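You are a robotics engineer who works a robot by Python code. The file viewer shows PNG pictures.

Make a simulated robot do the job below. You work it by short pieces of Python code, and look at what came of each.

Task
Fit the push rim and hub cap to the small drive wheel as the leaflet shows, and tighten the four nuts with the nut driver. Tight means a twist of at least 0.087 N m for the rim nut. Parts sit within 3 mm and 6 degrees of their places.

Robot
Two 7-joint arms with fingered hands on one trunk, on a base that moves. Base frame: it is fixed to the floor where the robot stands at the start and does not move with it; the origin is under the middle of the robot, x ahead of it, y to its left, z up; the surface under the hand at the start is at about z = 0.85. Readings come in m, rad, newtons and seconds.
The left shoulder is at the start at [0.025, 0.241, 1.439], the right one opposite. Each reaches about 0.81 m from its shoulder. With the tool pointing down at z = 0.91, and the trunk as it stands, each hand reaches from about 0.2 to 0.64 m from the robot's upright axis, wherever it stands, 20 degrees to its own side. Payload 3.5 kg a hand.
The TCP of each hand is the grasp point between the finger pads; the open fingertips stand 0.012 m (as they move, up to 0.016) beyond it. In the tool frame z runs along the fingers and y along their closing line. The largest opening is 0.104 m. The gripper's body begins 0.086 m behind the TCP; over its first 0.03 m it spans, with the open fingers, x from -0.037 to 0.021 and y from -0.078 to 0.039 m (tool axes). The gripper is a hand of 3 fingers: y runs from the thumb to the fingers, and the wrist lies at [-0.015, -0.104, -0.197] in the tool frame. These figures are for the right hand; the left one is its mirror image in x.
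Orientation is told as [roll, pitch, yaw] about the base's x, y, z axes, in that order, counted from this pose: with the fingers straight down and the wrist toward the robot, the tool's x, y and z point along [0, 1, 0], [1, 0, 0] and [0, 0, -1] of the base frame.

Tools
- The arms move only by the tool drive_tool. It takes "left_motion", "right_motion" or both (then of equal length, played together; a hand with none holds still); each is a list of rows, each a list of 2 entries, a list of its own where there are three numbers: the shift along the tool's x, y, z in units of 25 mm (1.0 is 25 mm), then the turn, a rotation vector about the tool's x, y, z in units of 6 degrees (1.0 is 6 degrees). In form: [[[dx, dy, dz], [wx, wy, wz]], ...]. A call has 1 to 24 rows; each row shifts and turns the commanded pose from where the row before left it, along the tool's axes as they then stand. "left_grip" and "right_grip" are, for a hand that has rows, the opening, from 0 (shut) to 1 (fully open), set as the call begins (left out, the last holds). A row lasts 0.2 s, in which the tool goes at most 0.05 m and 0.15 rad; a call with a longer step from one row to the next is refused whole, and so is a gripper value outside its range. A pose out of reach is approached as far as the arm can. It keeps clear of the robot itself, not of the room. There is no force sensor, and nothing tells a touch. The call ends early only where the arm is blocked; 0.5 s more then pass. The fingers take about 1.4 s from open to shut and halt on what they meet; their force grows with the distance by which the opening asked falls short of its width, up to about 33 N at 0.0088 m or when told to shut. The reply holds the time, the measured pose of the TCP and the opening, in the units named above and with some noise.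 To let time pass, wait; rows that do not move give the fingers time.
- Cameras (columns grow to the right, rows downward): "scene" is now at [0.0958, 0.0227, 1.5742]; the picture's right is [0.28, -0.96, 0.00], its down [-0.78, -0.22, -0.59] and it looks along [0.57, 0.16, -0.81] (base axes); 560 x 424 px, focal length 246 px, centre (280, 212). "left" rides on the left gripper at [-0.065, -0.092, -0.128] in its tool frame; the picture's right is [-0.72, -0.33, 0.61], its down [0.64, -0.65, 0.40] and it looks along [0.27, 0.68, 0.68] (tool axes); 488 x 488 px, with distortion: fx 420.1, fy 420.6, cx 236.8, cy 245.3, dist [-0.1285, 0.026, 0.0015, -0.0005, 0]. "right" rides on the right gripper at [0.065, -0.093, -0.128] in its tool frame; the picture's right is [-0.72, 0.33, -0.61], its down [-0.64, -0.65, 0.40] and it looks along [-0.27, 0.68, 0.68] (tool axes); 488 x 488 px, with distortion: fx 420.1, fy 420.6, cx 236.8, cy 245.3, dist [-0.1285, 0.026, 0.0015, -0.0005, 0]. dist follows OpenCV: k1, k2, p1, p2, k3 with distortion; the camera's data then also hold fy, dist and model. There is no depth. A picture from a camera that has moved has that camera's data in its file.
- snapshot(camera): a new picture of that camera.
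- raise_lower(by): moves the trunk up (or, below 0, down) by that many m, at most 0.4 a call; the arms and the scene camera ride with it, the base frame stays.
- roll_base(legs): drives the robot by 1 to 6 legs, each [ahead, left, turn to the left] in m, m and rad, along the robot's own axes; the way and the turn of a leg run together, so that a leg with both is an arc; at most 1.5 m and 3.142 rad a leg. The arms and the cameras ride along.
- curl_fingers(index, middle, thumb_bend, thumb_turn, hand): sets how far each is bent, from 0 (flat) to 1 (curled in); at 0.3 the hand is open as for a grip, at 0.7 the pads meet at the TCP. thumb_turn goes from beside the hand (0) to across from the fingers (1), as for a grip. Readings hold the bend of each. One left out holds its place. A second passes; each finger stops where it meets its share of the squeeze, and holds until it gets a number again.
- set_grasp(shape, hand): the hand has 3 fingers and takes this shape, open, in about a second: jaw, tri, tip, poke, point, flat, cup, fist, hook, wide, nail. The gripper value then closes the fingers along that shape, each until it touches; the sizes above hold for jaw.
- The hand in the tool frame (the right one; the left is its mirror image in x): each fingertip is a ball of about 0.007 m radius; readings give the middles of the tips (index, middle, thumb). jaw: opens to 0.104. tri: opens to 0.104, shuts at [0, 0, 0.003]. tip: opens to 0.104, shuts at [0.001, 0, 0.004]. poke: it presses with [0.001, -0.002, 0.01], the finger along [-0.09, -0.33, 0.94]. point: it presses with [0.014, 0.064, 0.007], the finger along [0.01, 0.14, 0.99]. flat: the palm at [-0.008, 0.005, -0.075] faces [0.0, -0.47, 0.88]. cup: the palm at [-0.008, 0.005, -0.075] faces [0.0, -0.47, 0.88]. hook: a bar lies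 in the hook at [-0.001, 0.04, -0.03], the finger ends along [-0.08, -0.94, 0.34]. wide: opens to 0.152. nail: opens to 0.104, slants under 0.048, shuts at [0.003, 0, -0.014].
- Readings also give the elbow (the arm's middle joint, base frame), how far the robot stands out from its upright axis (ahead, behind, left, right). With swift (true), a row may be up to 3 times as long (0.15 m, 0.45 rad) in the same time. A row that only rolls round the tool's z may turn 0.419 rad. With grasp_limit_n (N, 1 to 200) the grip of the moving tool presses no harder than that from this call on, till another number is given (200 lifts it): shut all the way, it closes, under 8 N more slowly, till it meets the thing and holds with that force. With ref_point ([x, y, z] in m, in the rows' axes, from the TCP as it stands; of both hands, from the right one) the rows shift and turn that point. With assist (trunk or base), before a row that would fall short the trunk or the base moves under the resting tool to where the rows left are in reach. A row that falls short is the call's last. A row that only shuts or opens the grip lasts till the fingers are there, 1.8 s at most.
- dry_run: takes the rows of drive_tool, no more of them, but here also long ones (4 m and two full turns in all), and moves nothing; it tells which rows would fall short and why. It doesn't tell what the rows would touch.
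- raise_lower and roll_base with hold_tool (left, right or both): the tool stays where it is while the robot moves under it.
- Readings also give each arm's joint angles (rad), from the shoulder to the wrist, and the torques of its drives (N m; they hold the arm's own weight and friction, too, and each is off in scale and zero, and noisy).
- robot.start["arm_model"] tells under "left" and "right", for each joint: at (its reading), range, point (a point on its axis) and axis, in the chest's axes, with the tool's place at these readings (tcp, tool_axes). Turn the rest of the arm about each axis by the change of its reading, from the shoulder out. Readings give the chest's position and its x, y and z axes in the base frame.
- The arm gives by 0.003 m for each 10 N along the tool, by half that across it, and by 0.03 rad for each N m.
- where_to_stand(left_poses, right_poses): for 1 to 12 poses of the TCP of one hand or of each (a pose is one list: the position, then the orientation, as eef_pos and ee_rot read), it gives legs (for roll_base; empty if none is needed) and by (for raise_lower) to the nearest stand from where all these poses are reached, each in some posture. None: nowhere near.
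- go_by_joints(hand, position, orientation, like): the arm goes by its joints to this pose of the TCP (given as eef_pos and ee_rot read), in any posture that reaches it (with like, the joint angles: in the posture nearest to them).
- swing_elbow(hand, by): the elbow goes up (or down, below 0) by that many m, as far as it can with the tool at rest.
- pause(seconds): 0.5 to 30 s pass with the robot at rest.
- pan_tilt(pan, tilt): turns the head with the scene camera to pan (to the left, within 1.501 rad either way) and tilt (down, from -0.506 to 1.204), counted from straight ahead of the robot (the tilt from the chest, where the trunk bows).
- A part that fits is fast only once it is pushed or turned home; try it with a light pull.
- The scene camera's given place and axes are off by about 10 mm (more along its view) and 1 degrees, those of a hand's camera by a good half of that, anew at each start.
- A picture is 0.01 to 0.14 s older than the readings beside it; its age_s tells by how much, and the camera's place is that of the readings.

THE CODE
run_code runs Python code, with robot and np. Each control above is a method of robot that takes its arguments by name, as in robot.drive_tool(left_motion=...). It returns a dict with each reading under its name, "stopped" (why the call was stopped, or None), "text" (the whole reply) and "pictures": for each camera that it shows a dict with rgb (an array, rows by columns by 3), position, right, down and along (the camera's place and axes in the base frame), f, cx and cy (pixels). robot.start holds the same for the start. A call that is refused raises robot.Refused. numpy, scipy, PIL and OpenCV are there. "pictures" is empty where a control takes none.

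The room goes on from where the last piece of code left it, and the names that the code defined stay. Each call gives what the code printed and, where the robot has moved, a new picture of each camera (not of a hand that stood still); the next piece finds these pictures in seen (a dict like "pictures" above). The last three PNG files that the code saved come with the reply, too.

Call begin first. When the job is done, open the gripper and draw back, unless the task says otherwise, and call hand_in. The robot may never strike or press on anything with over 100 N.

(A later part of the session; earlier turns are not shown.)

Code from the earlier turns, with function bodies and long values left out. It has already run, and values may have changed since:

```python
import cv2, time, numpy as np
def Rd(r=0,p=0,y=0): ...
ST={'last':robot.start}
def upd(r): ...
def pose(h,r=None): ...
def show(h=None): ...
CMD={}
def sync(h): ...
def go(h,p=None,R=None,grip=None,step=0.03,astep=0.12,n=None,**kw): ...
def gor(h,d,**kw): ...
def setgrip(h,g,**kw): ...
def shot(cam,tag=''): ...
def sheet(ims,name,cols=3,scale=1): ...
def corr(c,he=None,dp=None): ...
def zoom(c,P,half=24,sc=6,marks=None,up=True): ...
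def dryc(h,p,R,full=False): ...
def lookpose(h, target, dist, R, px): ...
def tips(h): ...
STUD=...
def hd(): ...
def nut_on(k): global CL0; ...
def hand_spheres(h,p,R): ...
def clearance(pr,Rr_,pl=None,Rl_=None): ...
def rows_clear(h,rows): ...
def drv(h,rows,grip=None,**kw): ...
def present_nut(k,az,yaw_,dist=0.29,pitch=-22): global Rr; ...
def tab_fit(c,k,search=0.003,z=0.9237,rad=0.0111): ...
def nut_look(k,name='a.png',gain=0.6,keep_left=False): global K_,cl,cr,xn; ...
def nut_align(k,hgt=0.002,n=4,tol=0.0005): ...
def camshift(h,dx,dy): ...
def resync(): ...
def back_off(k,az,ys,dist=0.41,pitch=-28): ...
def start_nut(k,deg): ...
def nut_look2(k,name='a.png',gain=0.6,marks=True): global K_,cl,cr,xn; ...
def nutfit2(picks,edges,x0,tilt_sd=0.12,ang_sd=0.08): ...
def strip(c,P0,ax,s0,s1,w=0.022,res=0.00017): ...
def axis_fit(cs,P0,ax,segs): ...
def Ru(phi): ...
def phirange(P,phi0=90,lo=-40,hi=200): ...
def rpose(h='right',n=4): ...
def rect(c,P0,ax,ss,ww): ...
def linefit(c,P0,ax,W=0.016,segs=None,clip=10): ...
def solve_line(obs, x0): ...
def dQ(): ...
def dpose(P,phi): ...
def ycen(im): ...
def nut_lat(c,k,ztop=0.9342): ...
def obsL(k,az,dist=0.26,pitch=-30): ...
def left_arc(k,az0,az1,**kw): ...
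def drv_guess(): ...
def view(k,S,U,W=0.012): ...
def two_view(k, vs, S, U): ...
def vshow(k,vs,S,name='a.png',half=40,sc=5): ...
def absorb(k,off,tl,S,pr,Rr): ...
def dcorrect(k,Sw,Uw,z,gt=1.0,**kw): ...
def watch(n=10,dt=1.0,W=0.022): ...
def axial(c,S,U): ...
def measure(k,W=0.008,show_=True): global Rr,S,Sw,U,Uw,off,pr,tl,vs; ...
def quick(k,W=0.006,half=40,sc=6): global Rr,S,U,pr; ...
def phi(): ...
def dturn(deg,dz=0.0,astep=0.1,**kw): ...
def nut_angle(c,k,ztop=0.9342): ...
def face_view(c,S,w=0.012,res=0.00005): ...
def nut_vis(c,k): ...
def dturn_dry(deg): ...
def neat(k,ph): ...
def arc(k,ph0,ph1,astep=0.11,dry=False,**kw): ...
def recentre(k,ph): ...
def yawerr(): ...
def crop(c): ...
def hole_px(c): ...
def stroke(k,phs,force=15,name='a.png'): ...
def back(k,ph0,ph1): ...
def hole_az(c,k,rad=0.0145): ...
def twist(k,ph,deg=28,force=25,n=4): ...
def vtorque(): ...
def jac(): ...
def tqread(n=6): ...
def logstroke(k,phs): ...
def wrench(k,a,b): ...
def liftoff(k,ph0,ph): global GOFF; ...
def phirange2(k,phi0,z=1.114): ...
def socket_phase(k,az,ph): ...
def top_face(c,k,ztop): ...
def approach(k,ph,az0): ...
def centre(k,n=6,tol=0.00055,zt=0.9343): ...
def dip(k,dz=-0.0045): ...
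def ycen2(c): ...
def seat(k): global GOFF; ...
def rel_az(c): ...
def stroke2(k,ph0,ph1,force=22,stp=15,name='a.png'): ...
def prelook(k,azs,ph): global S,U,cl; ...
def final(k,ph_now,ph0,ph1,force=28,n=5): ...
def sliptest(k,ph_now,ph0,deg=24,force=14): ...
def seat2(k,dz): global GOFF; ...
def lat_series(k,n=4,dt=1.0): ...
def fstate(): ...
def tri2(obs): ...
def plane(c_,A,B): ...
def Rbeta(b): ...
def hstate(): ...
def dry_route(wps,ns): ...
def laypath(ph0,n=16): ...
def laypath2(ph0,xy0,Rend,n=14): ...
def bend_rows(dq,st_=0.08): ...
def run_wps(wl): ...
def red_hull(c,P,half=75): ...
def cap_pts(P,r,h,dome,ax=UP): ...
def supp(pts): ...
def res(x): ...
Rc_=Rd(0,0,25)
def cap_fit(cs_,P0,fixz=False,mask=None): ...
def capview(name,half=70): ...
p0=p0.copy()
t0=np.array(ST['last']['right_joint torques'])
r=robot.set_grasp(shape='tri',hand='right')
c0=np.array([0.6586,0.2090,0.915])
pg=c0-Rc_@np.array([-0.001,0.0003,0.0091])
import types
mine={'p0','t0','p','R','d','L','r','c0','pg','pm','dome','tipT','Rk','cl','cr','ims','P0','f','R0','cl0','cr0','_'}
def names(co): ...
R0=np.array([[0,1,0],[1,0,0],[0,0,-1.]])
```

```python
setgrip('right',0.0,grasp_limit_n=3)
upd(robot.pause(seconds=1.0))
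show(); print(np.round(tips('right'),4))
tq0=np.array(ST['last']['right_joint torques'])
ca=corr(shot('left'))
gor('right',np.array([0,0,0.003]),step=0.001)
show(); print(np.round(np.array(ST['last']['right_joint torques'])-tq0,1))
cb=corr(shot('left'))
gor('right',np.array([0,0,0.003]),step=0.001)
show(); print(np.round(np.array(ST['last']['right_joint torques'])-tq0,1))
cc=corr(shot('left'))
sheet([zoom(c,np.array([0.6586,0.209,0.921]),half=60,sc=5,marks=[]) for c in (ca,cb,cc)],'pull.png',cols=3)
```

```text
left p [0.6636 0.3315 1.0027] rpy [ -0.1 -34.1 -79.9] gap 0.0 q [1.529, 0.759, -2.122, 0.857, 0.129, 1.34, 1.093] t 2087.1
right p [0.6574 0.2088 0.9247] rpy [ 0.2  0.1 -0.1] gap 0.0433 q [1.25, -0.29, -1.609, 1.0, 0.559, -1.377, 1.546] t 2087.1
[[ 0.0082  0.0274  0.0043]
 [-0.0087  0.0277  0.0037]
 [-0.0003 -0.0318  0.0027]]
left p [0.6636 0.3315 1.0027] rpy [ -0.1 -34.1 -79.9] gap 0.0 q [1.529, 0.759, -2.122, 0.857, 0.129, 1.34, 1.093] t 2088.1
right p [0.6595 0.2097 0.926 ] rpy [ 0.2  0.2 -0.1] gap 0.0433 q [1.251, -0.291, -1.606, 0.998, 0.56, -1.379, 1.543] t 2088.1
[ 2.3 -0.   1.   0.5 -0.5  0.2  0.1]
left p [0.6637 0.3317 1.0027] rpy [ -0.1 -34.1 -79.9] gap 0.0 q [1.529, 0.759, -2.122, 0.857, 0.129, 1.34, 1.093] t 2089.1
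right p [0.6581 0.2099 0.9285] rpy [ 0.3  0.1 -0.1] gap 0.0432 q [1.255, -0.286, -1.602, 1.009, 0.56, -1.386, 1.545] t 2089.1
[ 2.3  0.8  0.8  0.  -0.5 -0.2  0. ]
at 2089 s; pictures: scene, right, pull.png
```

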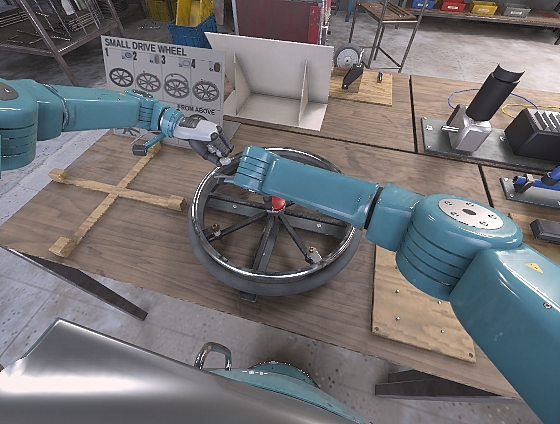

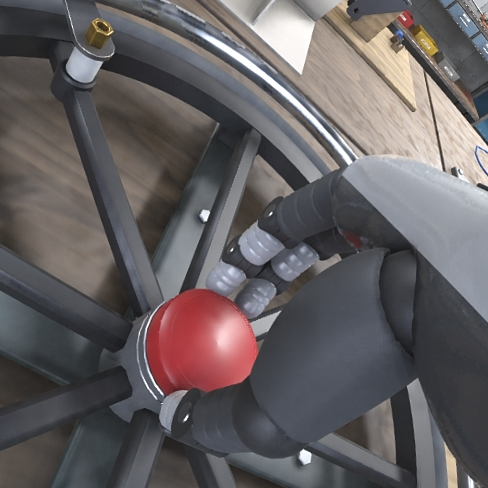

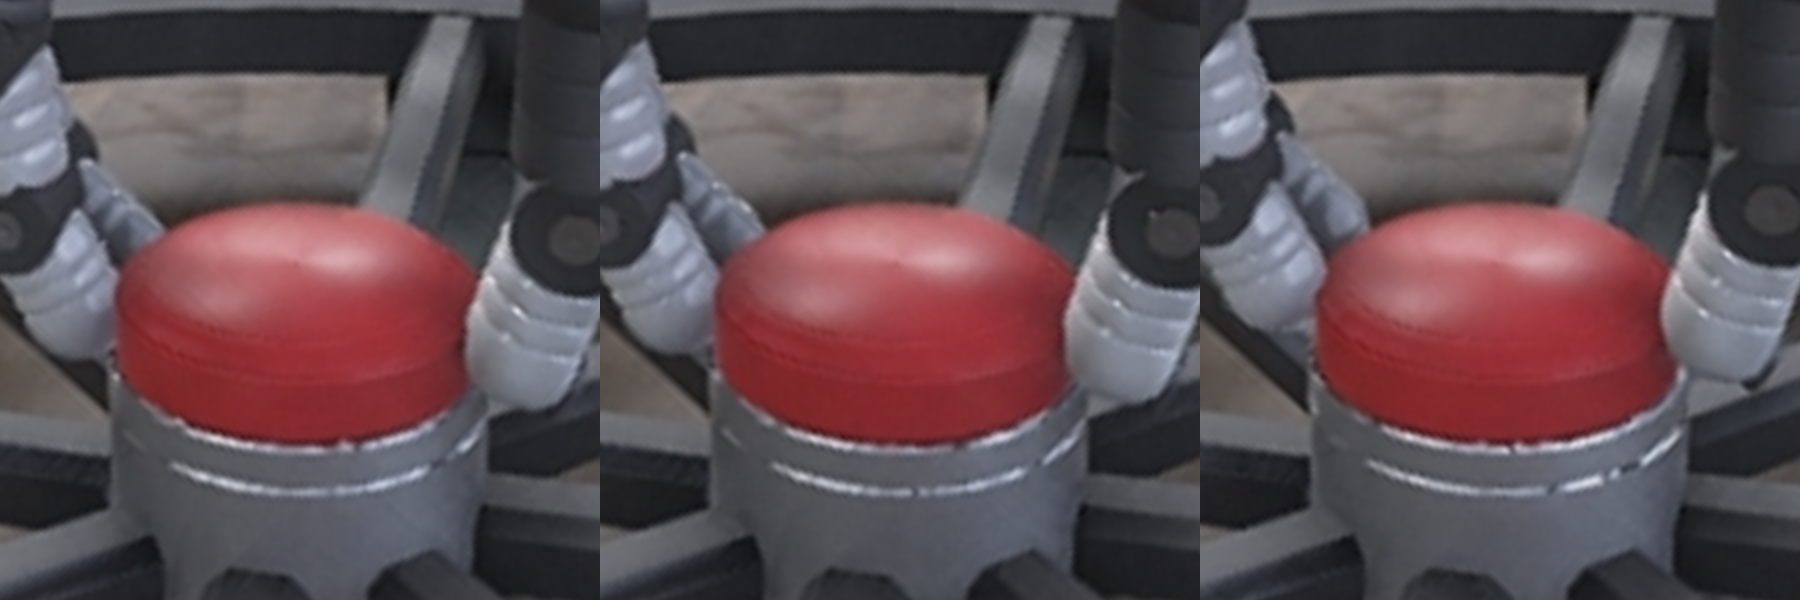

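```python
setgrip('right',0.75,grasp_limit_n=10)
gor('right',np.array([0,0,0.07]),step=0.015)
show(); capview('cap10.png')
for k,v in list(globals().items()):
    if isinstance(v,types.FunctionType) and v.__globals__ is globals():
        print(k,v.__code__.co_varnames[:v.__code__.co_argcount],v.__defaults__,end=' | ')
```

```text
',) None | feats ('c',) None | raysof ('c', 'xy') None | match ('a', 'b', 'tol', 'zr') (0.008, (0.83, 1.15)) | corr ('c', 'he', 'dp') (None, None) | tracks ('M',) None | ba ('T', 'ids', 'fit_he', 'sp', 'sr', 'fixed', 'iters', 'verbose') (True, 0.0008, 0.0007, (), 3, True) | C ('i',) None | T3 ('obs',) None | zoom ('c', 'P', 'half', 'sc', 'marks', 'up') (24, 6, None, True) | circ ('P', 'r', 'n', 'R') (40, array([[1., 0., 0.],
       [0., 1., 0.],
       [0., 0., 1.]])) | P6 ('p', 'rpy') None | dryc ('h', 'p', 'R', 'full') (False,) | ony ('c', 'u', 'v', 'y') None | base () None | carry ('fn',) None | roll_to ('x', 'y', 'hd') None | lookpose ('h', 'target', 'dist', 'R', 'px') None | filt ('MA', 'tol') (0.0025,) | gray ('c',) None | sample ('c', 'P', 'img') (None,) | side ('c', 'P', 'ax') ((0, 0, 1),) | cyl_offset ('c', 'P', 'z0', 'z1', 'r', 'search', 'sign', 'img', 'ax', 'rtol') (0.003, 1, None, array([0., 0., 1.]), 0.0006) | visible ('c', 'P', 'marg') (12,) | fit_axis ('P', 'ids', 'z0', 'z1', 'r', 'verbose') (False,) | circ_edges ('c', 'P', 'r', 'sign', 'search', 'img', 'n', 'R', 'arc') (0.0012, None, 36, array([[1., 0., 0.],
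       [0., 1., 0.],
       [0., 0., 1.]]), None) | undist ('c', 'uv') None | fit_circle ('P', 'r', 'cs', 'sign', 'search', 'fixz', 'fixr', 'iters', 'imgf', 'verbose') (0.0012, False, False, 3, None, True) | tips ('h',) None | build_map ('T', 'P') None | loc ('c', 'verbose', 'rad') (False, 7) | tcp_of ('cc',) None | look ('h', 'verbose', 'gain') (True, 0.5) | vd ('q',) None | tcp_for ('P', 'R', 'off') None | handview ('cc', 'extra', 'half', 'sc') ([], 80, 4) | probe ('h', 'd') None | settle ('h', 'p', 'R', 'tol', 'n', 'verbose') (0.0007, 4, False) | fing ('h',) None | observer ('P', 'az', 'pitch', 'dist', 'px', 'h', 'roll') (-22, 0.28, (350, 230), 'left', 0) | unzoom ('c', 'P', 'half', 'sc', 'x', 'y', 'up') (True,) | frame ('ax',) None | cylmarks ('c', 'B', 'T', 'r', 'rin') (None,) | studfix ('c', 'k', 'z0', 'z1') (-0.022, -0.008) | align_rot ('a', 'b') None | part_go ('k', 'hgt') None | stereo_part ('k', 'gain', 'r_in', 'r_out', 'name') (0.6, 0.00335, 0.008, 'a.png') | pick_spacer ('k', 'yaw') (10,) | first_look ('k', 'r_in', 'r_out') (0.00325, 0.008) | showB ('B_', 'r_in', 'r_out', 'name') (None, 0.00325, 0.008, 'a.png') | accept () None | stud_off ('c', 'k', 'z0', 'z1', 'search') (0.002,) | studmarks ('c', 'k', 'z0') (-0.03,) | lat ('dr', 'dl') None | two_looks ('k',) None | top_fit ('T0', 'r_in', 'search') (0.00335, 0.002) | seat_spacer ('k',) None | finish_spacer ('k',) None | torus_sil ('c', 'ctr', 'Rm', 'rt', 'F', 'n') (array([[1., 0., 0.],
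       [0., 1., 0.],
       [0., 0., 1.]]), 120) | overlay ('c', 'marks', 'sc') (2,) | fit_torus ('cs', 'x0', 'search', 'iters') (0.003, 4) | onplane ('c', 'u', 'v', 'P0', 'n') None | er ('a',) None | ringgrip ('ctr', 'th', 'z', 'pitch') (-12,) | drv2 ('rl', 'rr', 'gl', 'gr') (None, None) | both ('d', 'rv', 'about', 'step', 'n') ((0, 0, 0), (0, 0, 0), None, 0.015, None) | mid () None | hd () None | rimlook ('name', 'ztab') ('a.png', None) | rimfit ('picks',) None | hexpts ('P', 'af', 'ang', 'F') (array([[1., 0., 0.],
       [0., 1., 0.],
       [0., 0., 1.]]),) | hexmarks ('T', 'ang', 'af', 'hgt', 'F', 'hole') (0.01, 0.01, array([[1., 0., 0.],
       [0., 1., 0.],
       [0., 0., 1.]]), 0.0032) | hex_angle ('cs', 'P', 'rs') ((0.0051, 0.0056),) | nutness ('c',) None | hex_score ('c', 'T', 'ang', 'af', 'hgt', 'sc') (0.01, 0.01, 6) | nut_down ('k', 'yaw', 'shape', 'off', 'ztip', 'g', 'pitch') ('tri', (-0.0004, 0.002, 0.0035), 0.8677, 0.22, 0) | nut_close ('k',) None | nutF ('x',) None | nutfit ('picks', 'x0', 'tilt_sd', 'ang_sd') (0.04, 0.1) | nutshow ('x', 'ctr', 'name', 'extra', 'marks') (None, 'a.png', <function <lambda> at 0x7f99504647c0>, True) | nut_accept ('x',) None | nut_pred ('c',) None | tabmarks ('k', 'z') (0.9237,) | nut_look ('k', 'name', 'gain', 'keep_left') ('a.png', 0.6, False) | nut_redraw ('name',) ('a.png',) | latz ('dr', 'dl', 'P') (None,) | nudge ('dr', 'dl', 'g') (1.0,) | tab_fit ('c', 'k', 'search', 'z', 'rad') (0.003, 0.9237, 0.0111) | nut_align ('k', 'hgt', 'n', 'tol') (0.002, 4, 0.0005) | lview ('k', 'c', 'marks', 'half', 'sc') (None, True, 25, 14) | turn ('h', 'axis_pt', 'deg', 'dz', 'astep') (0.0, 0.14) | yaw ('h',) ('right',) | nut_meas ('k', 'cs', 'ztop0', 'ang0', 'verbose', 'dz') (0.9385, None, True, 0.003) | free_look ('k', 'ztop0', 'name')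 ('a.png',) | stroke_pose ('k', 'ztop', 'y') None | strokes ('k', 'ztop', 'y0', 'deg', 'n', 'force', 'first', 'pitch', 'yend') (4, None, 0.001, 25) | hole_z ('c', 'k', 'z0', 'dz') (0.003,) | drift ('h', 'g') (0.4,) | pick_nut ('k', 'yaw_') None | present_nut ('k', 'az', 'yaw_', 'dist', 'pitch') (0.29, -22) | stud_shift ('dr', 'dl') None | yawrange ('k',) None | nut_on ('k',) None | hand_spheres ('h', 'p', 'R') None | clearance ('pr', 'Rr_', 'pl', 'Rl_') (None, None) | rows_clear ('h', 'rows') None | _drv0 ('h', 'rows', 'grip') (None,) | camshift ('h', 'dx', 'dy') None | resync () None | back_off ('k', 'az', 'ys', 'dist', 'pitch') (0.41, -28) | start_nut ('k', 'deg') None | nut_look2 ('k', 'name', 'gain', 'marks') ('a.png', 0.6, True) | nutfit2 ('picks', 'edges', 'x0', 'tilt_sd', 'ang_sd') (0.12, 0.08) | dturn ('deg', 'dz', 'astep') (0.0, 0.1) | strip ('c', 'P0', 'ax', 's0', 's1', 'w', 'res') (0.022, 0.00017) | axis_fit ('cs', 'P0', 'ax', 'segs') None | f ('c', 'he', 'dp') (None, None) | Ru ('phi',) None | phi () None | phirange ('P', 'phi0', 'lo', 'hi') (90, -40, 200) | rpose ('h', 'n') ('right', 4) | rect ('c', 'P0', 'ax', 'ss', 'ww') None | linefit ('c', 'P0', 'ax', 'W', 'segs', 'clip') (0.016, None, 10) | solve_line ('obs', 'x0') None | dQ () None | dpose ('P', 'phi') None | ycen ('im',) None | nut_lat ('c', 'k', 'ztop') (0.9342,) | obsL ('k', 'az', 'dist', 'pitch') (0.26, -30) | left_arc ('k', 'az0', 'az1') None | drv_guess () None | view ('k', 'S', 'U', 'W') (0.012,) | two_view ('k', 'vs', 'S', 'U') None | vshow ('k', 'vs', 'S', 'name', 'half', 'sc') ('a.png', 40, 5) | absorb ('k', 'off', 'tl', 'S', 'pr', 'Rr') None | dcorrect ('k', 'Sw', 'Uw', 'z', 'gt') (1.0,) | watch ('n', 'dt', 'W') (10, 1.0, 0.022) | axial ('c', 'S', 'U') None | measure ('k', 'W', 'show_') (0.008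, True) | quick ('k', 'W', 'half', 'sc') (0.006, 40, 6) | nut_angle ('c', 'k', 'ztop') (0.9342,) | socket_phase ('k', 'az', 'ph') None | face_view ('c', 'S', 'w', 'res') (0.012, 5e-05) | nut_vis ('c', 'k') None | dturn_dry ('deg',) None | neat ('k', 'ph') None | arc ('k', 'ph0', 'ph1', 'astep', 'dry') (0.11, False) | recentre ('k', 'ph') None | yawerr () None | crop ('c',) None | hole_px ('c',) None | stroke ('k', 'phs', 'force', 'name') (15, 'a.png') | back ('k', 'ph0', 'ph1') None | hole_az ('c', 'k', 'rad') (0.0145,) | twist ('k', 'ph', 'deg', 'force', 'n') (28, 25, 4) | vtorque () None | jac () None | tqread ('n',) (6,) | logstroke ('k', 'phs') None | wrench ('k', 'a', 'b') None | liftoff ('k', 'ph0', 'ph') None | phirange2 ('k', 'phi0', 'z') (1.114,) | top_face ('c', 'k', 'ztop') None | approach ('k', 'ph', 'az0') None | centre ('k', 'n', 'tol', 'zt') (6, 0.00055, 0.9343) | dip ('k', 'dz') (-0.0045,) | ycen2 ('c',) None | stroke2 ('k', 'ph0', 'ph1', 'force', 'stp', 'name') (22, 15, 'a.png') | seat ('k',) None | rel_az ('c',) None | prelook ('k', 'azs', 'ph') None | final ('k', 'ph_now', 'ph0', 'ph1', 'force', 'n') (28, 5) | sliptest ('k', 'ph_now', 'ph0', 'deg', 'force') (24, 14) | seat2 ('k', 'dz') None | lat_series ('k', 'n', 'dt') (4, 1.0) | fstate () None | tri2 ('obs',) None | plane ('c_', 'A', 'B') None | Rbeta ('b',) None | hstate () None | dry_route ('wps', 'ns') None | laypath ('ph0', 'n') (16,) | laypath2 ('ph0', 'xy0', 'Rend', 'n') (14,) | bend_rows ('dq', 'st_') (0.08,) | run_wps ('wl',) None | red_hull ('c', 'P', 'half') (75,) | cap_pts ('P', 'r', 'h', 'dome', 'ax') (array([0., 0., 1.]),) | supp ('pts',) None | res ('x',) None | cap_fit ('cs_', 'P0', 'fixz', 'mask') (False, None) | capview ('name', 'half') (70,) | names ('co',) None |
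at 2092 s; pictures: scene, right, cap10.png
```

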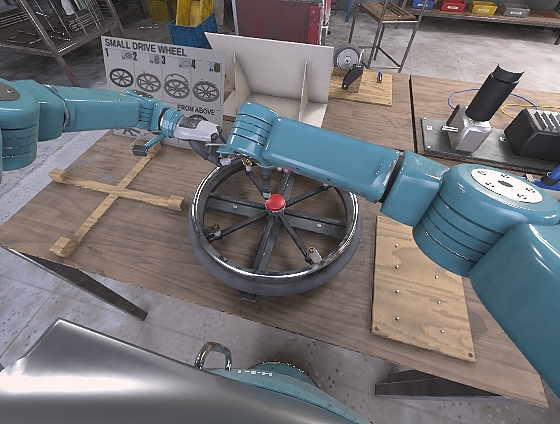

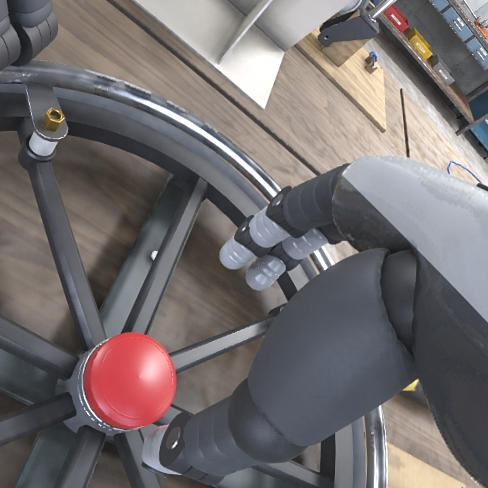

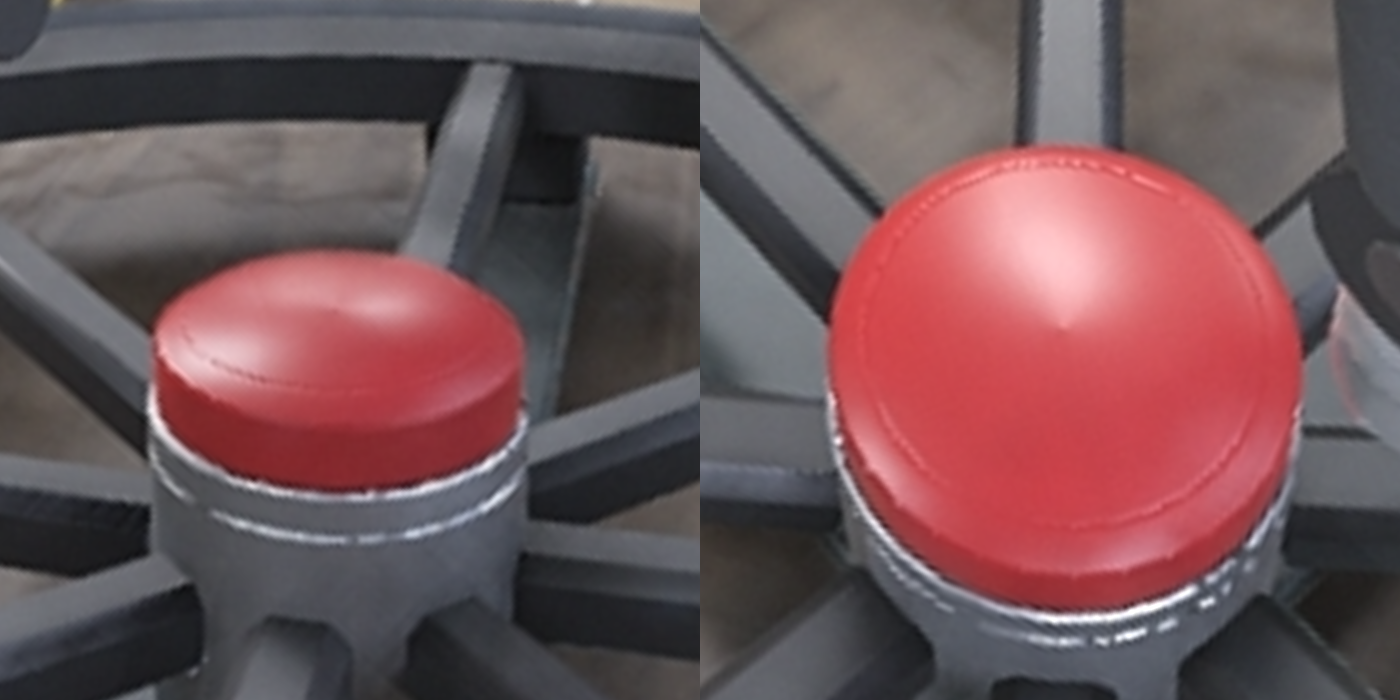

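```python
print(dryc('left',np.array([0.65,0.37,1.09]),CMD['left'][1]))
go('left',np.array([0.65,0.37,1.09]),CMD['left'][1])
print(dryc('left',np.array([0.52,0.50,1.13]),Rd(0,-20,-30)))
for k,yw in (('A',10),('B',20),('C',30),('D',30)):
    Pk=np.r_[np.array(STUD[k])[:2],0.93]
    Rk=Rd(0,0,yw); pk=lookpose('right',Pk,0.20,Rk,(120,220))
    print(k,np.round(pk,3),dryc('right',pk,Rk))
show()
```

```text
every row is in reach
every row is in reach
A [0.536 0.016 0.953] every row is in reach
B [0.775 0.043 0.953] every row is in reach
C [0.757 0.27  0.953] right hand would fall short: row 10, 11, 12, 13, 14, 15, 16 (row 10: joint 2 at its end (1 is at the shoulder); short by 0.004 m and 0.017 rad; the last pose is in reach with the trunk moved by -0.15 m; with assist the robot looks for a place from which the rows are in reach)
D [0.53  0.24  0.953] every row is in reach
left p [0.6479 0.3688 1.0902] rpy [ -0.2 -34.  -79.9] gap 0.0 q [1.742, 0.913, -2.128, 0.986, 0.037, 1.403, 1.246] t 2093.1
right p [0.6597 0.2087 0.9988] rpy [ 0.2  0.1 -0.1] gap 0.0812 q [1.374, -0.257, -1.518, 1.133, 0.641, -1.522, 1.513] t 2093.1
at 2093 s; pictures: scene, left
```

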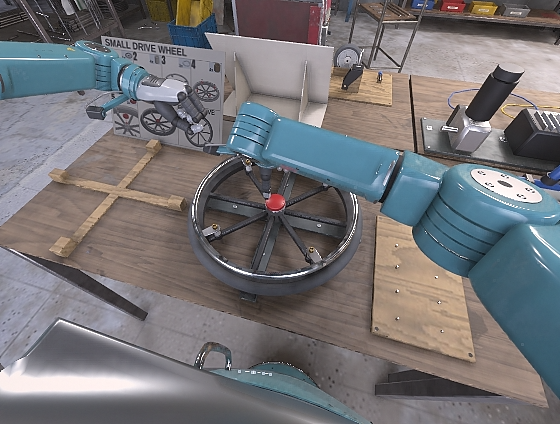

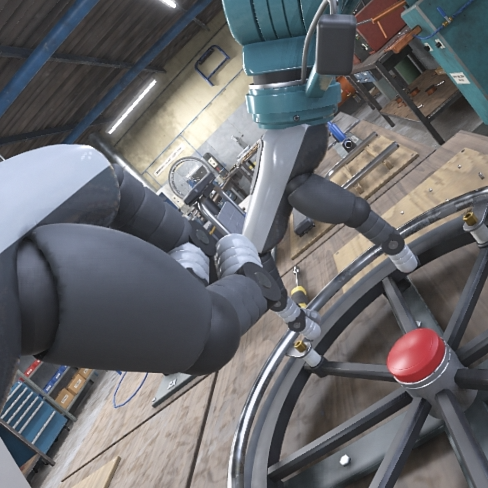

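```python
go('left',np.array([0.52,0.52,1.13]),Rd(0,-20,-30))
views={}
for k,yw in (('C',20),('B',20),('A',10),('D',30)):
    Pk=np.r_[np.array(STUD[k])[:2],0.93]
    Rk=Rd(0,0,yw)
    pk=lookpose('right',Pk,0.215 if k!='C' else 0.25,Rk,(110,320) if k!='C' else (100,240))
    s=dryc('right',pk,Rk)
    print(k,np.round(pk,3),s)
    if pk[2]>0.98 and s.startswith('every'):
        go('right',pk,Rk); upd(robot.pause(seconds=0.5))
        views[k]=corr(shot('right'))
ims=[zoom(c,np.r_[np.array(STUD[k])[:2]+[0.002,0],0.925],half=45,sc=6,marks=[]) for k,c in views.items()]
sheet(ims,'nuts.png',cols=2); print(list(views))
for k,c in views.items():
    try: print(k,nut_angle(c,k))
    except Exception as e: print(k,e)
show()
```

```text
.176], 'right_finger_gap': 0.0812, 'right_shape': 'tri', 'right_bend': [0.4, 0.4, 0.38, 0.99], 'right_fingertips': [[0.0083, 0.0454, 0.0046], [-0.009, 0.046, 0.0036], [0.0001, -0.0467, 0.0035]], 'right_joint angles': [1.262, 0.33, -1.58, 2.135, 0.541, -1.73, 1.649], 'right_joint torques': [9.32, -1.31, 5.19, 1.17, -0.53, 0.09, 0.05], 'right_elbow': [0.5225, -0.2554, 1.1684], 'trunk travel left (down, up)': [-0.375, 0.379], 'robot x, y, heading': [0.1746, 0.0191, 0.114], 'stands out': [0.463, 0.24, 0.627, 0.367], 'chest position': [0.1998, 0.0201, 1.2814], 'chest axes': [[0.991, 0.1111, -0.0751], [-0.1114, 0.9938, 0.0], [0.0746, 0.0083, 0.9972]], 'head pan, tilt': [0.279, 0.941]}, 'cmd': (array([0.5581, 0.0482, 0.9846]), array([[-0.1736,  0.9848, -0.    ],
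       [ 0.9848,  0.1736,  0.    ],
       [-0.    ,  0.    , -1.    ]])), 'id': 1026, '_A': array([[    3.5127,     4.8642, -1687.5682],
       [   -4.8642,     3.5127,  -354.0908]]), 'g': array([[107., 108., 111., ..., 194., 194., 196.],
       [111., 111., 113., ..., 194., 195., 196.],
       [114., 116., 113., ..., 196., 195., 197.],
       ...,
       [ 85.,  84.,  85., ..., 106.,  93.,  80.],
       [ 85.,  88.,  86., ..., 109., 105.,  96.],
       [ 86.,  85.,  86., ..., 105., 111., 110.]], shape=(488, 488), dtype=float32), 'nn': array([[ 0.0684,  0.0678,  0.0711, ..., -0.0365, -0.0341, -0.0313],
       [ 0.0705,  0.0661,  0.0694, ..., -0.0365, -0.0363, -0.0313],
       [ 0.0688,  0.0677,  0.065 , ..., -0.0361, -0.0388, -0.036 ],
       ...,
       [-0.0769, -0.0777, -0.0816, ...,  0.1179,  0.1034,  0.0847],
       [-0.0769, -0.0746, -0.0808, ...,  0.1525,  0.1228,  0.11  ],
       [-0.0808, -0.0816, -0.0808, ...,  0.1826,  0.1464,  0.1271]], shape=(488, 488), dtype=float32), ('hs', (np.float64(106.0), np.float64(327.0))): array([[-0.0348, -0.0355, -0.0365, ...,  0.0621,  0.0615,  0.0609],
       [-0.0349, -0.0355, -0.0363, ...,  0.0619,  0.0613,  0.0607],
       [-0.035 , -0.0355, -0.0361, ...,  0.0616,  0.0611,  0.0604],
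       ...,
       [-0.053 , -0.053 , -0.053 , ...,  0.0869,  0.0862,  0.0853],
       [-0.0521, -0.0526, -0.0531, ...,  0.0876,  0.0869,  0.0862],
       [-0.0512, -0.0521, -0.0532, ...,  0.0883,  0.0878,  0.0873]], shape=(360, 360), dtype=float32)})
D (np.float64(-15.336662737218333), np.float64(0.9331999999999998), {'position': array([0.4319, 0.2882, 1.1184]), 'right': array([ 0.6349, -0.4647,  0.6172]), 'down': array([-0.2452, -0.8788, -0.4094]), 'along': array([ 0.7326,  0.1086, -0.6719]), 'f': 420.1, 'cx': 236.8, 'cy': 245.3, 'fy': 420.6, 'dist': array([-0.1285,  0.026 ,  0.0015, -0.0005,  0.    ]), 'model': 'radial', 'age_s': 0.02, 'rgb': array([[[161, 148, 140],
        [163, 149, 141],
        [164, 150, 142],
        ...,
        [255, 255, 255],
        [255, 255, 255],
        [159, 162, 164]],

       [[159, 146, 137],
        [161, 147, 138],
        [162, 148, 139],
        ...,
        [223, 225, 231],
        [255, 255, 255],
        [255, 255, 255]],

       [[157, 143, 135],
        [162, 148, 139],
        [163, 149, 140],
        ...,
        [215, 217, 225],
        [237, 239, 244],
        [255, 255, 255]],

       ...,

       [[184, 199, 219],
        [249, 255, 255],
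        [253, 255, 255],
        ...,
        [ 81,  79,  82],
        [ 88,  86,  88],
        [ 85,  83,  85]],

       [[178, 193, 215],
        [239, 250, 255],
        [254, 255, 255],
        ...,
        [ 78,  76,  79],
        [ 86,  84,  86],
        [ 88,  86,  88]],

       [[173, 188, 211],
        [230, 240, 254],
        [254, 255, 255],
        ...,
        [ 81,  80,  82],
        [ 88,  86,  88],
        [ 85,  83,  85]]], shape=(488, 488, 3), dtype=uint8), 'cam': 'right', 'tag': '', 'r': {'stopped': None, 'text': 'time_s: 2102.9\nleft_eef_pos: [0.5217, 0.5174, 1.1345]\nleft_ee_rot: [-0.002, -0.357, -0.52]\nleft_finger_gap: 0.0\nleft_shape: fist\nleft_bend: [1.0, 1.0, 0.86, 0.85]\nleft_fingertips: [[-0.0055, -0.0045, -0.058], [0.0104, -0.007, -0.057], [-0.0199, 0.018, -0.0194]]\nleft_joint angles: [2.138, 1.848, -1.927, 1.826, -0.998, 0.942, 2.327]\nleft_joint torques: [2.66, -5.31, 8.99, 0.32, 0.36, -0.47, 0.14]\nleft_elbow: [0.1154, 0.5533, 1.2438]\nright_eef_pos: [0.5407, 0.2779, 0.9845]\nright_ee_rot: [-0.007, -0.001, 0.524]\nright_finger_gap: 0.0812\nright_shape: tri\nright_bend: [0.4, 0.4, 0.38, 0.99]\nright_fingertips: [[0.0083, 0.0454, 0.0046], [-0.009, 0.046, 0.0036], [0.0001, -0.0467, 0.0035]]\nright_joint angles: [1.288, -0.319, -1.58, 1.358, 0.593, -1.415, 1.3]\nright_joint torques: [8.82, -3.48, 5.13, 1.59, -0.52, 0.27, 0.09]\nright_elbow: [0.488, -0.0656, 1.1876]\ntrunk travel left (down, up): [-0.375, 0.379]\nrobot x, y, heading: [0.1746, 0.0191, 0.114]\nstands out: [0.469, 0.24, 0.627, 0.307]\nchest position: [0.1997, 0.02, 1.2816]\nchest axes: [[0.991, 0.1111, -0.0749], [-0.1114, 0.9938, 0.0001], [0.0745, 0.0083, 0.9972]]\nhead pan, tilt: [0.279, 0.941]', 'time_s': 2102.9, 'left_eef_pos': [0.5217, 0.5174, 1.1345], 'left_ee_rot': [-0.002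, -0.357, -0.52], 'left_finger_gap': 0.0, 'left_shape': 'fist', 'left_bend': [1.0, 1.0, 0.86, 0.85], 'left_fingertips': [[-0.0055, -0.0045, -0.058], [0.0104, -0.007, -0.057], [-0.0199, 0.018, -0.0194]], 'left_joint angles': [2.138, 1.848, -1.927, 1.826, -0.998, 0.942, 2.327], 'left_joint torques': [2.66, -5.31, 8.99, 0.32, 0.36, -0.47, 0.14], 'left_elbow': [0.1154, 0.5533, 1.2438], 'right_eef_pos': [0.5407, 0.2779, 0.9845], 'right_ee_rot': [-0.007, -0.001, 0.524], 'right_finger_gap': 0.0812, 'right_shape': 'tri', 'right_bend': [0.4, 0.4, 0.38, 0.99], 'right_fingertips': [[0.0083, 0.0454, 0.0046], [-0.009, 0.046, 0.0036], [0.0001, -0.0467, 0.0035]], 'right_joint angles': [1.288, -0.319, -1.58, 1.358, 0.593, -1.415, 1.3], 'right_joint torques': [8.82, -3.48, 5.13, 1.59, -0.52, 0.27, 0.09], 'right_elbow': [0.488, -0.0656, 1.1876], 'trunk travel left (down, up)': [-0.375, 0.379], 'robot x, y, heading': [0.1746, 0.0191, 0.114], 'stands out': [0.469, 0.24, 0.627, 0.307], 'chest position': [0.1997, 0.02, 1.2816], 'chest axes': [[0.991, 0.1111, -0.0749], [-0.1114, 0.9938, 0.0001], [0.0745, 0.0083, 0.9972]], 'head pan, tilt': [0.279, 0.941]}, 'cmd': (array([0.5396, 0.2773, 0.9846]), array([[-0.5  ,  0.866, -0.   ],
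       [ 0.866,  0.5  ,  0.   ],
       [-0.   , -0.   , -1.   ]])), 'id': 1027, '_A': array([[    3.5185,     4.8601, -1653.1283],
       [   -4.8601,     3.5185,  -358.0035]]), 'g': array([[151., 152., 153., ..., 255., 255., 161.],
       [149., 150., 151., ..., 225., 255., 255.],
       [146., 151., 152., ..., 217., 239., 255.],
       ...,
       [197., 253., 254., ...,  80.,  87.,  84.],
       [191., 247., 255., ...,  77.,  85.,  87.],
       [186., 239., 255., ...,  81.,  87.,  84.]], shape=(488, 488), dtype=float32), 'nn': array([[ 0.0654,  0.0679,  0.0675, ...,  0.    ,  0.    , -0.0146],
       [ 0.0696,  0.0721,  0.0717, ..., -0.0169,  0.    ,  0.    ],
       [ 0.0705,  0.0717,  0.0712, ..., -0.0217, -0.014 ,  0.    ],
       ...,
       [-0.0827, -0.0115, -0.0038, ..., -0.0055,  0.    ,  0.    ],
       [-0.0896, -0.0311, -0.0019, ..., -0.0056,  0.    ,  0.    ],
       [-0.0941, -0.0476, -0.0019, ..., -0.0055,  0.    ,  0.    ]], shape=(488, 488), dtype=float32), ('hs', (np.float64(102.0), np.float64(321.0))): array([[ 0.0679,  0.068 ,  0.0681, ...,  0.0733,  0.0736,  0.0739],
       [ 0.0673,  0.0674,  0.0675, ...,  0.0732,  0.0735,  0.0739],
       [ 0.0666,  0.0667,  0.0668, ...,  0.0732,  0.0734,  0.0738],
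       ...,
       [-0.0604, -0.061 , -0.0619, ..., -0.0422, -0.0422, -0.0422],
       [-0.0592, -0.06  , -0.061 , ..., -0.0422, -0.0419, -0.0416],
       [-0.0578, -0.0588, -0.06  , ..., -0.0422, -0.0416, -0.041 ]], shape=(360, 360), dtype=float32)})
left p [0.5217 0.5174 1.1345] rpy [ -0.1 -20.5 -29.8] gap 0.0 q [2.138, 1.848, -1.927, 1.826, -0.998, 0.942, 2.327] t 2102.9
right p [0.5407 0.2779 0.9845] rpy [-0.4 -0.1 30. ] gap 0.0812 q [1.288, -0.319, -1.58, 1.358, 0.593, -1.415, 1.3] t 2102.9
at 2103 s; pictures: scene, right, left, nuts.png
```

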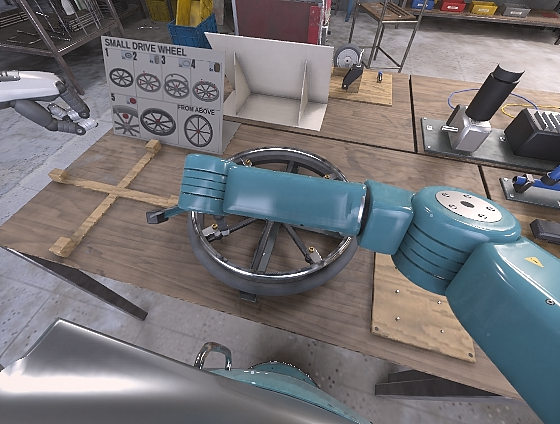

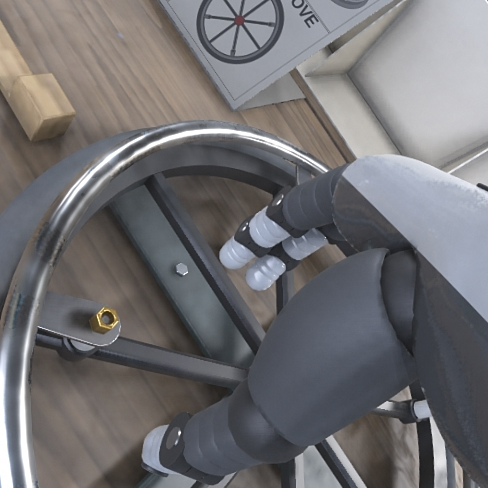

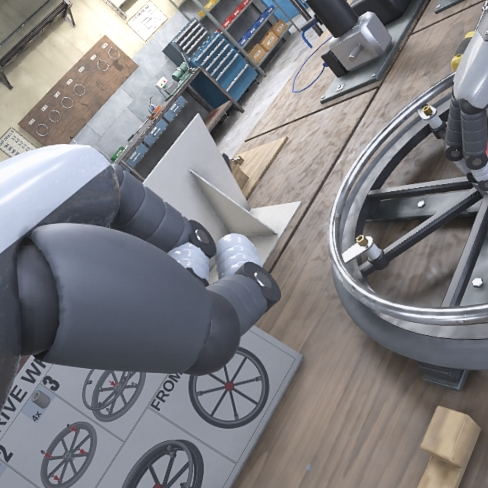

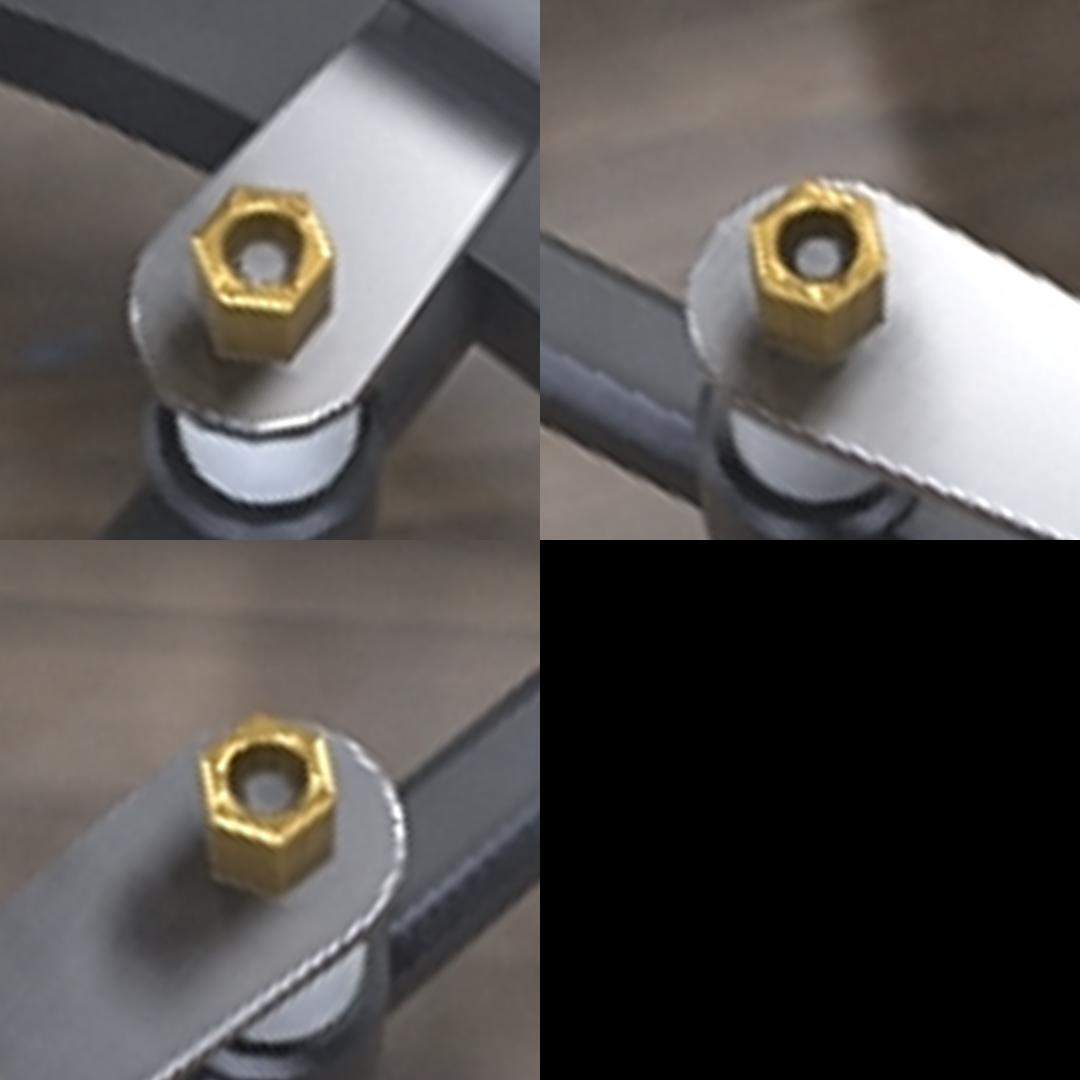

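```python
for k,c in views.items():
    a=nut_angle(c,k); print(k,round(float(a[0])%60,1),round(float(a[1]),4))
for nm in ('NUTANG','NANG','ANG','NUTA','FINAL'):
    if nm in globals(): print(nm,globals()[nm])
k='C'; Pk=np.r_[np.array(STUD[k])[:2],0.93]
for yw,dist,px in ((30,0.24,(110,280)),(35,0.25,(110,260)),(30,0.27,(110,240))):
    Rk=Rd(0,0,yw); pk=lookpose('right',Pk,dist,Rk,px); s=dryc('right',pk,Rk); print(np.round(pk,3),s[:80])
    if pk[2]>0.975 and s.startswith('every'):
        go('right',pk,Rk); upd(robot.pause(seconds=0.5)); views[k]=corr(shot('right'))
        a=nut_angle(views[k],k); print(k,round(float(a[0])%60,1),round(float(a[1]),4))
        sheet([zoom(views[k],np.r_[Pk[:2]+[0.002,0],0.925],half=45,sc=6,marks=[])],'nutC.png',cols=1)
        break
```

```text
B 57.7 0.9322
A 27.4 0.9326
D 44.7 0.9332
[0.748 0.285 1.   ] right hand would fall short: row 11, 12, 13, 14, 15, 16 (row 11: joint 2 at its 
[0.746 0.272 1.004] right hand would fall short: row 13, 14, 15, 16 (row 13: joint 2 at its end (1 i
[0.727 0.258 1.016] right hand would fall short: row 16 (row 16: joint 2 at its end (1 is at the sho
at 2103 s; pictures: scene
```

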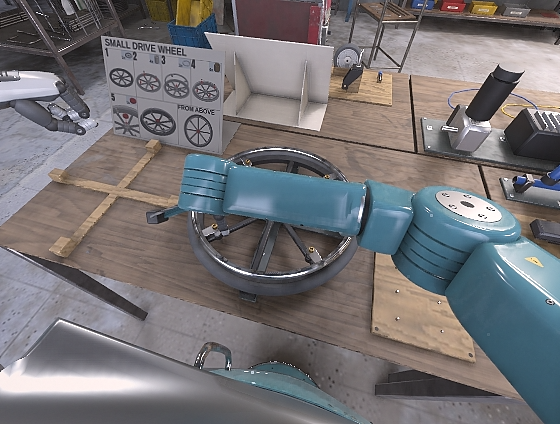

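```python
ims=[]
k='C'; Pk=np.r_[np.array(STUD[k])[:2],0.93]
pk=np.array([0.69,0.24,0.995]); Rk=Rd(0,0,30); s=dryc('right',pk,Rk); print(s[:80])
if s.startswith('every'):
    go('right',pk,Rk); upd(robot.pause(seconds=0.5)); views[k]=corr(shot('right'))
    ims.append(zoom(views[k],np.r_[Pk[:2]+[0.002,0],0.925],half=45,sc=6,marks=[]))
k='A'; Pk=np.r_[np.array(STUD[k])[:2],0.93]
for yw in (40,20,-10):
    Rk=Rd(0,0,yw); pk=lookpose('right',Pk,0.215,Rk,(110,320)); s=dryc('right',pk,Rk); print(np.round(pk,3),s[:80])
    if pk[2]>0.98 and s.startswith('every'):
        go('right',pk,Rk); upd(robot.pause(seconds=0.5)); c=corr(shot('right'))
        a=nut_angle(c,k); print(k,round(float(a[0])%60,1),round(float(a[1]),4))
        ims.append(zoom(c,np.r_[Pk[:2]+[0.002,0],0.925],half=45,sc=6,marks=[]))
sheet(ims,'nuts2.png',cols=2); show()
```

```text
every row is in reach
[0.574 0.052 0.985] every row is in reach
A 35.3 0.9318
[0.564 0.049 0.985] every row is in reach
A 30.7 0.9342
[0.547 0.05  0.985] every row is in reach
A 33.4 0.9348
left p [0.5217 0.5175 1.1344] rpy [  0.  -20.2 -29.9] gap 0.0 q [2.138, 1.848, -1.923, 1.826, -0.998, 0.946, 2.33] t 2111.3
right p [0.5487 0.0497 0.9831] rpy [ -0.1  -0.3 -10. ] gap 0.0812 q [1.21, 0.187, -1.555, 2.061, 0.557, -2.014, 1.948] t 2111.3
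at 2111 s; pictures: scene, right, nuts2.png
```

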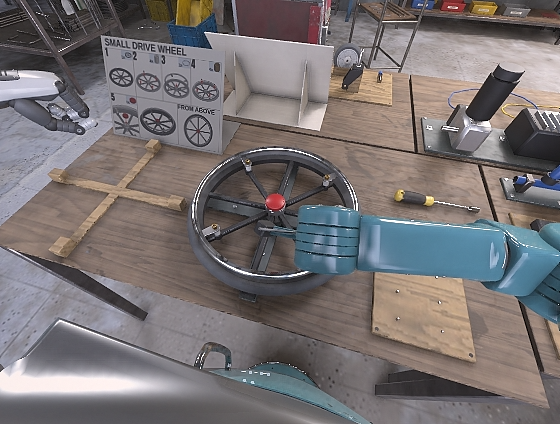

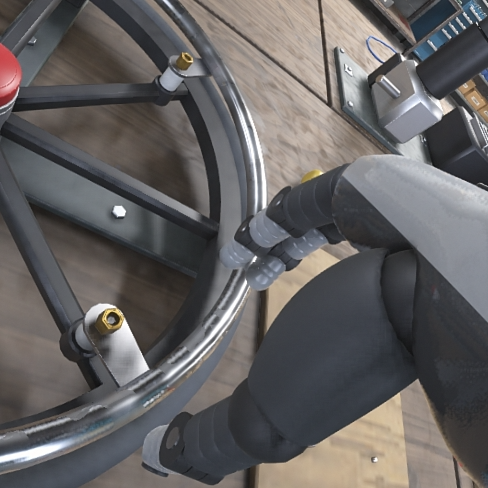

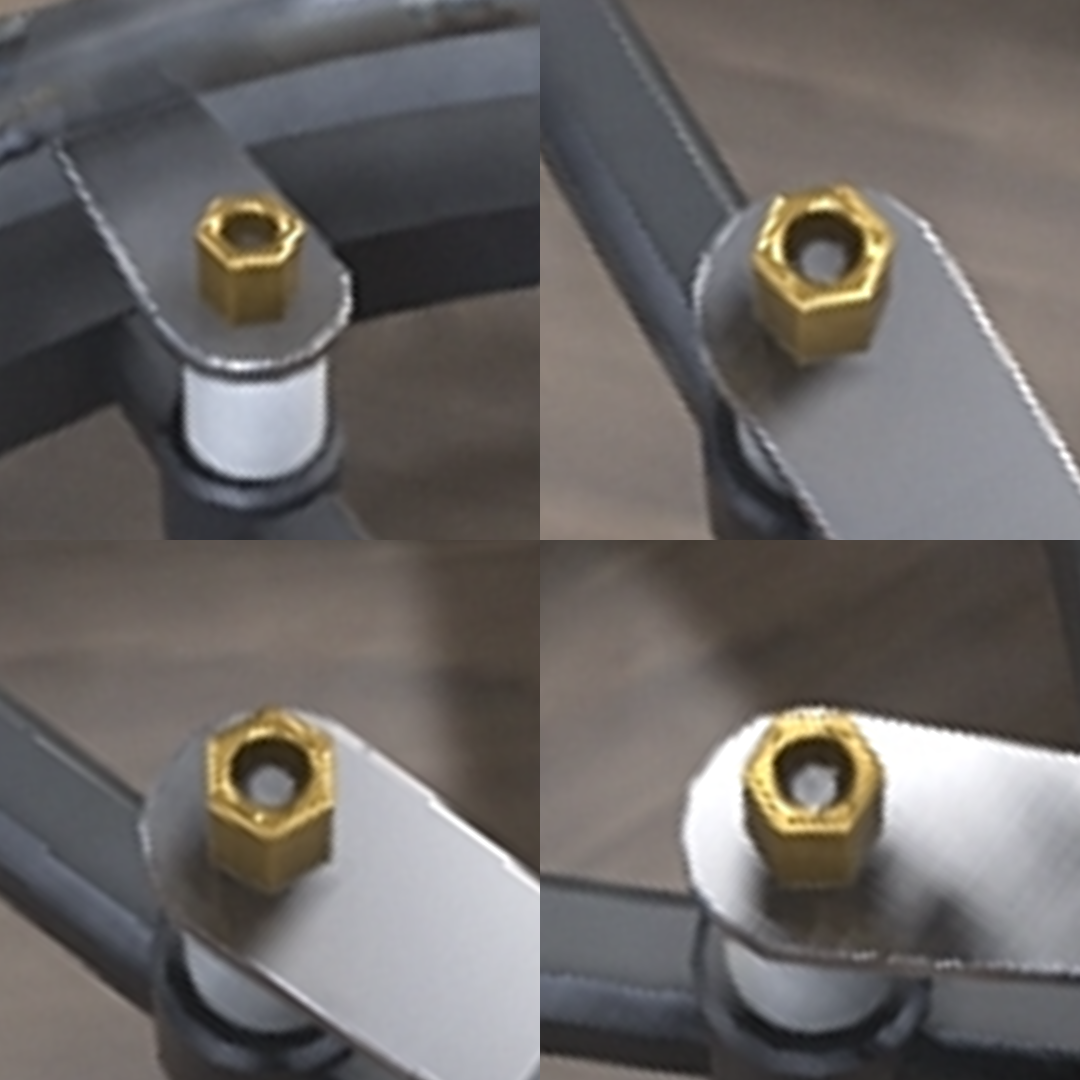

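```python
pk=np.array([0.56,0.0,1.06]); Rk=Rd(0,-10,0); print(dryc('right',pk,Rk))
go('right',pk,Rk)
pk=np.array([0.58,-0.22,1.10]); Rk=Rd(0,-25,10); s=dryc('right',pk,Rk); print(s)
if s.startswith('every'): go('right',pk,Rk)
upd(robot.set_grasp(shape='jaw',hand='right')); upd(robot.set_grasp(shape='jaw',hand='left')); sync('left'); sync('right')
setgrip('right',1.0); setgrip('left',1.0)
upd(robot.pause(seconds=2)); show()
c=shot('scene')
from PIL import Image
Image.fromarray(cv2.resize(c['rgb'],None,fx=2.5,fy=2.5,interpolation=cv2.INTER_CUBIC)).save('final.png')
Image.fromarray(cv2.resize(robot.start['pictures']['scene']['rgb'],None,fx=2,fy=2,interpolation=cv2.INTER_CUBIC)).save('start.png')
```

```text
every row is in reach
right hand would fall short: row 4, 5, 6, 7, 8, 9, 10, 11, 12, 13, 14, 15, 16 (row 4: joint 4 at its end (1 is at the shoulder); short by 0.012 m and 0.017 rad; the last pose is in reach with the trunk moved by 0.1 m; with assist the robot looks for a place from which the rows are in reach)
left p [0.5216 0.5175 1.1344] rpy [  0.  -20.2 -29.9] gap 0.0977 q [2.14, 1.848, -1.922, 1.826, -0.998, 0.948, 2.33] t 2117.1
right p [0.56   0.002  1.0624] rpy [ -0.3 -10.4   0.1] gap 0.0984 q [1.56, 0.367, -1.674, 2.372, 0.684, -1.946, 1.99] t 2117.1
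at 2117 s; pictures: scene, right, left, final.png, start.png
```

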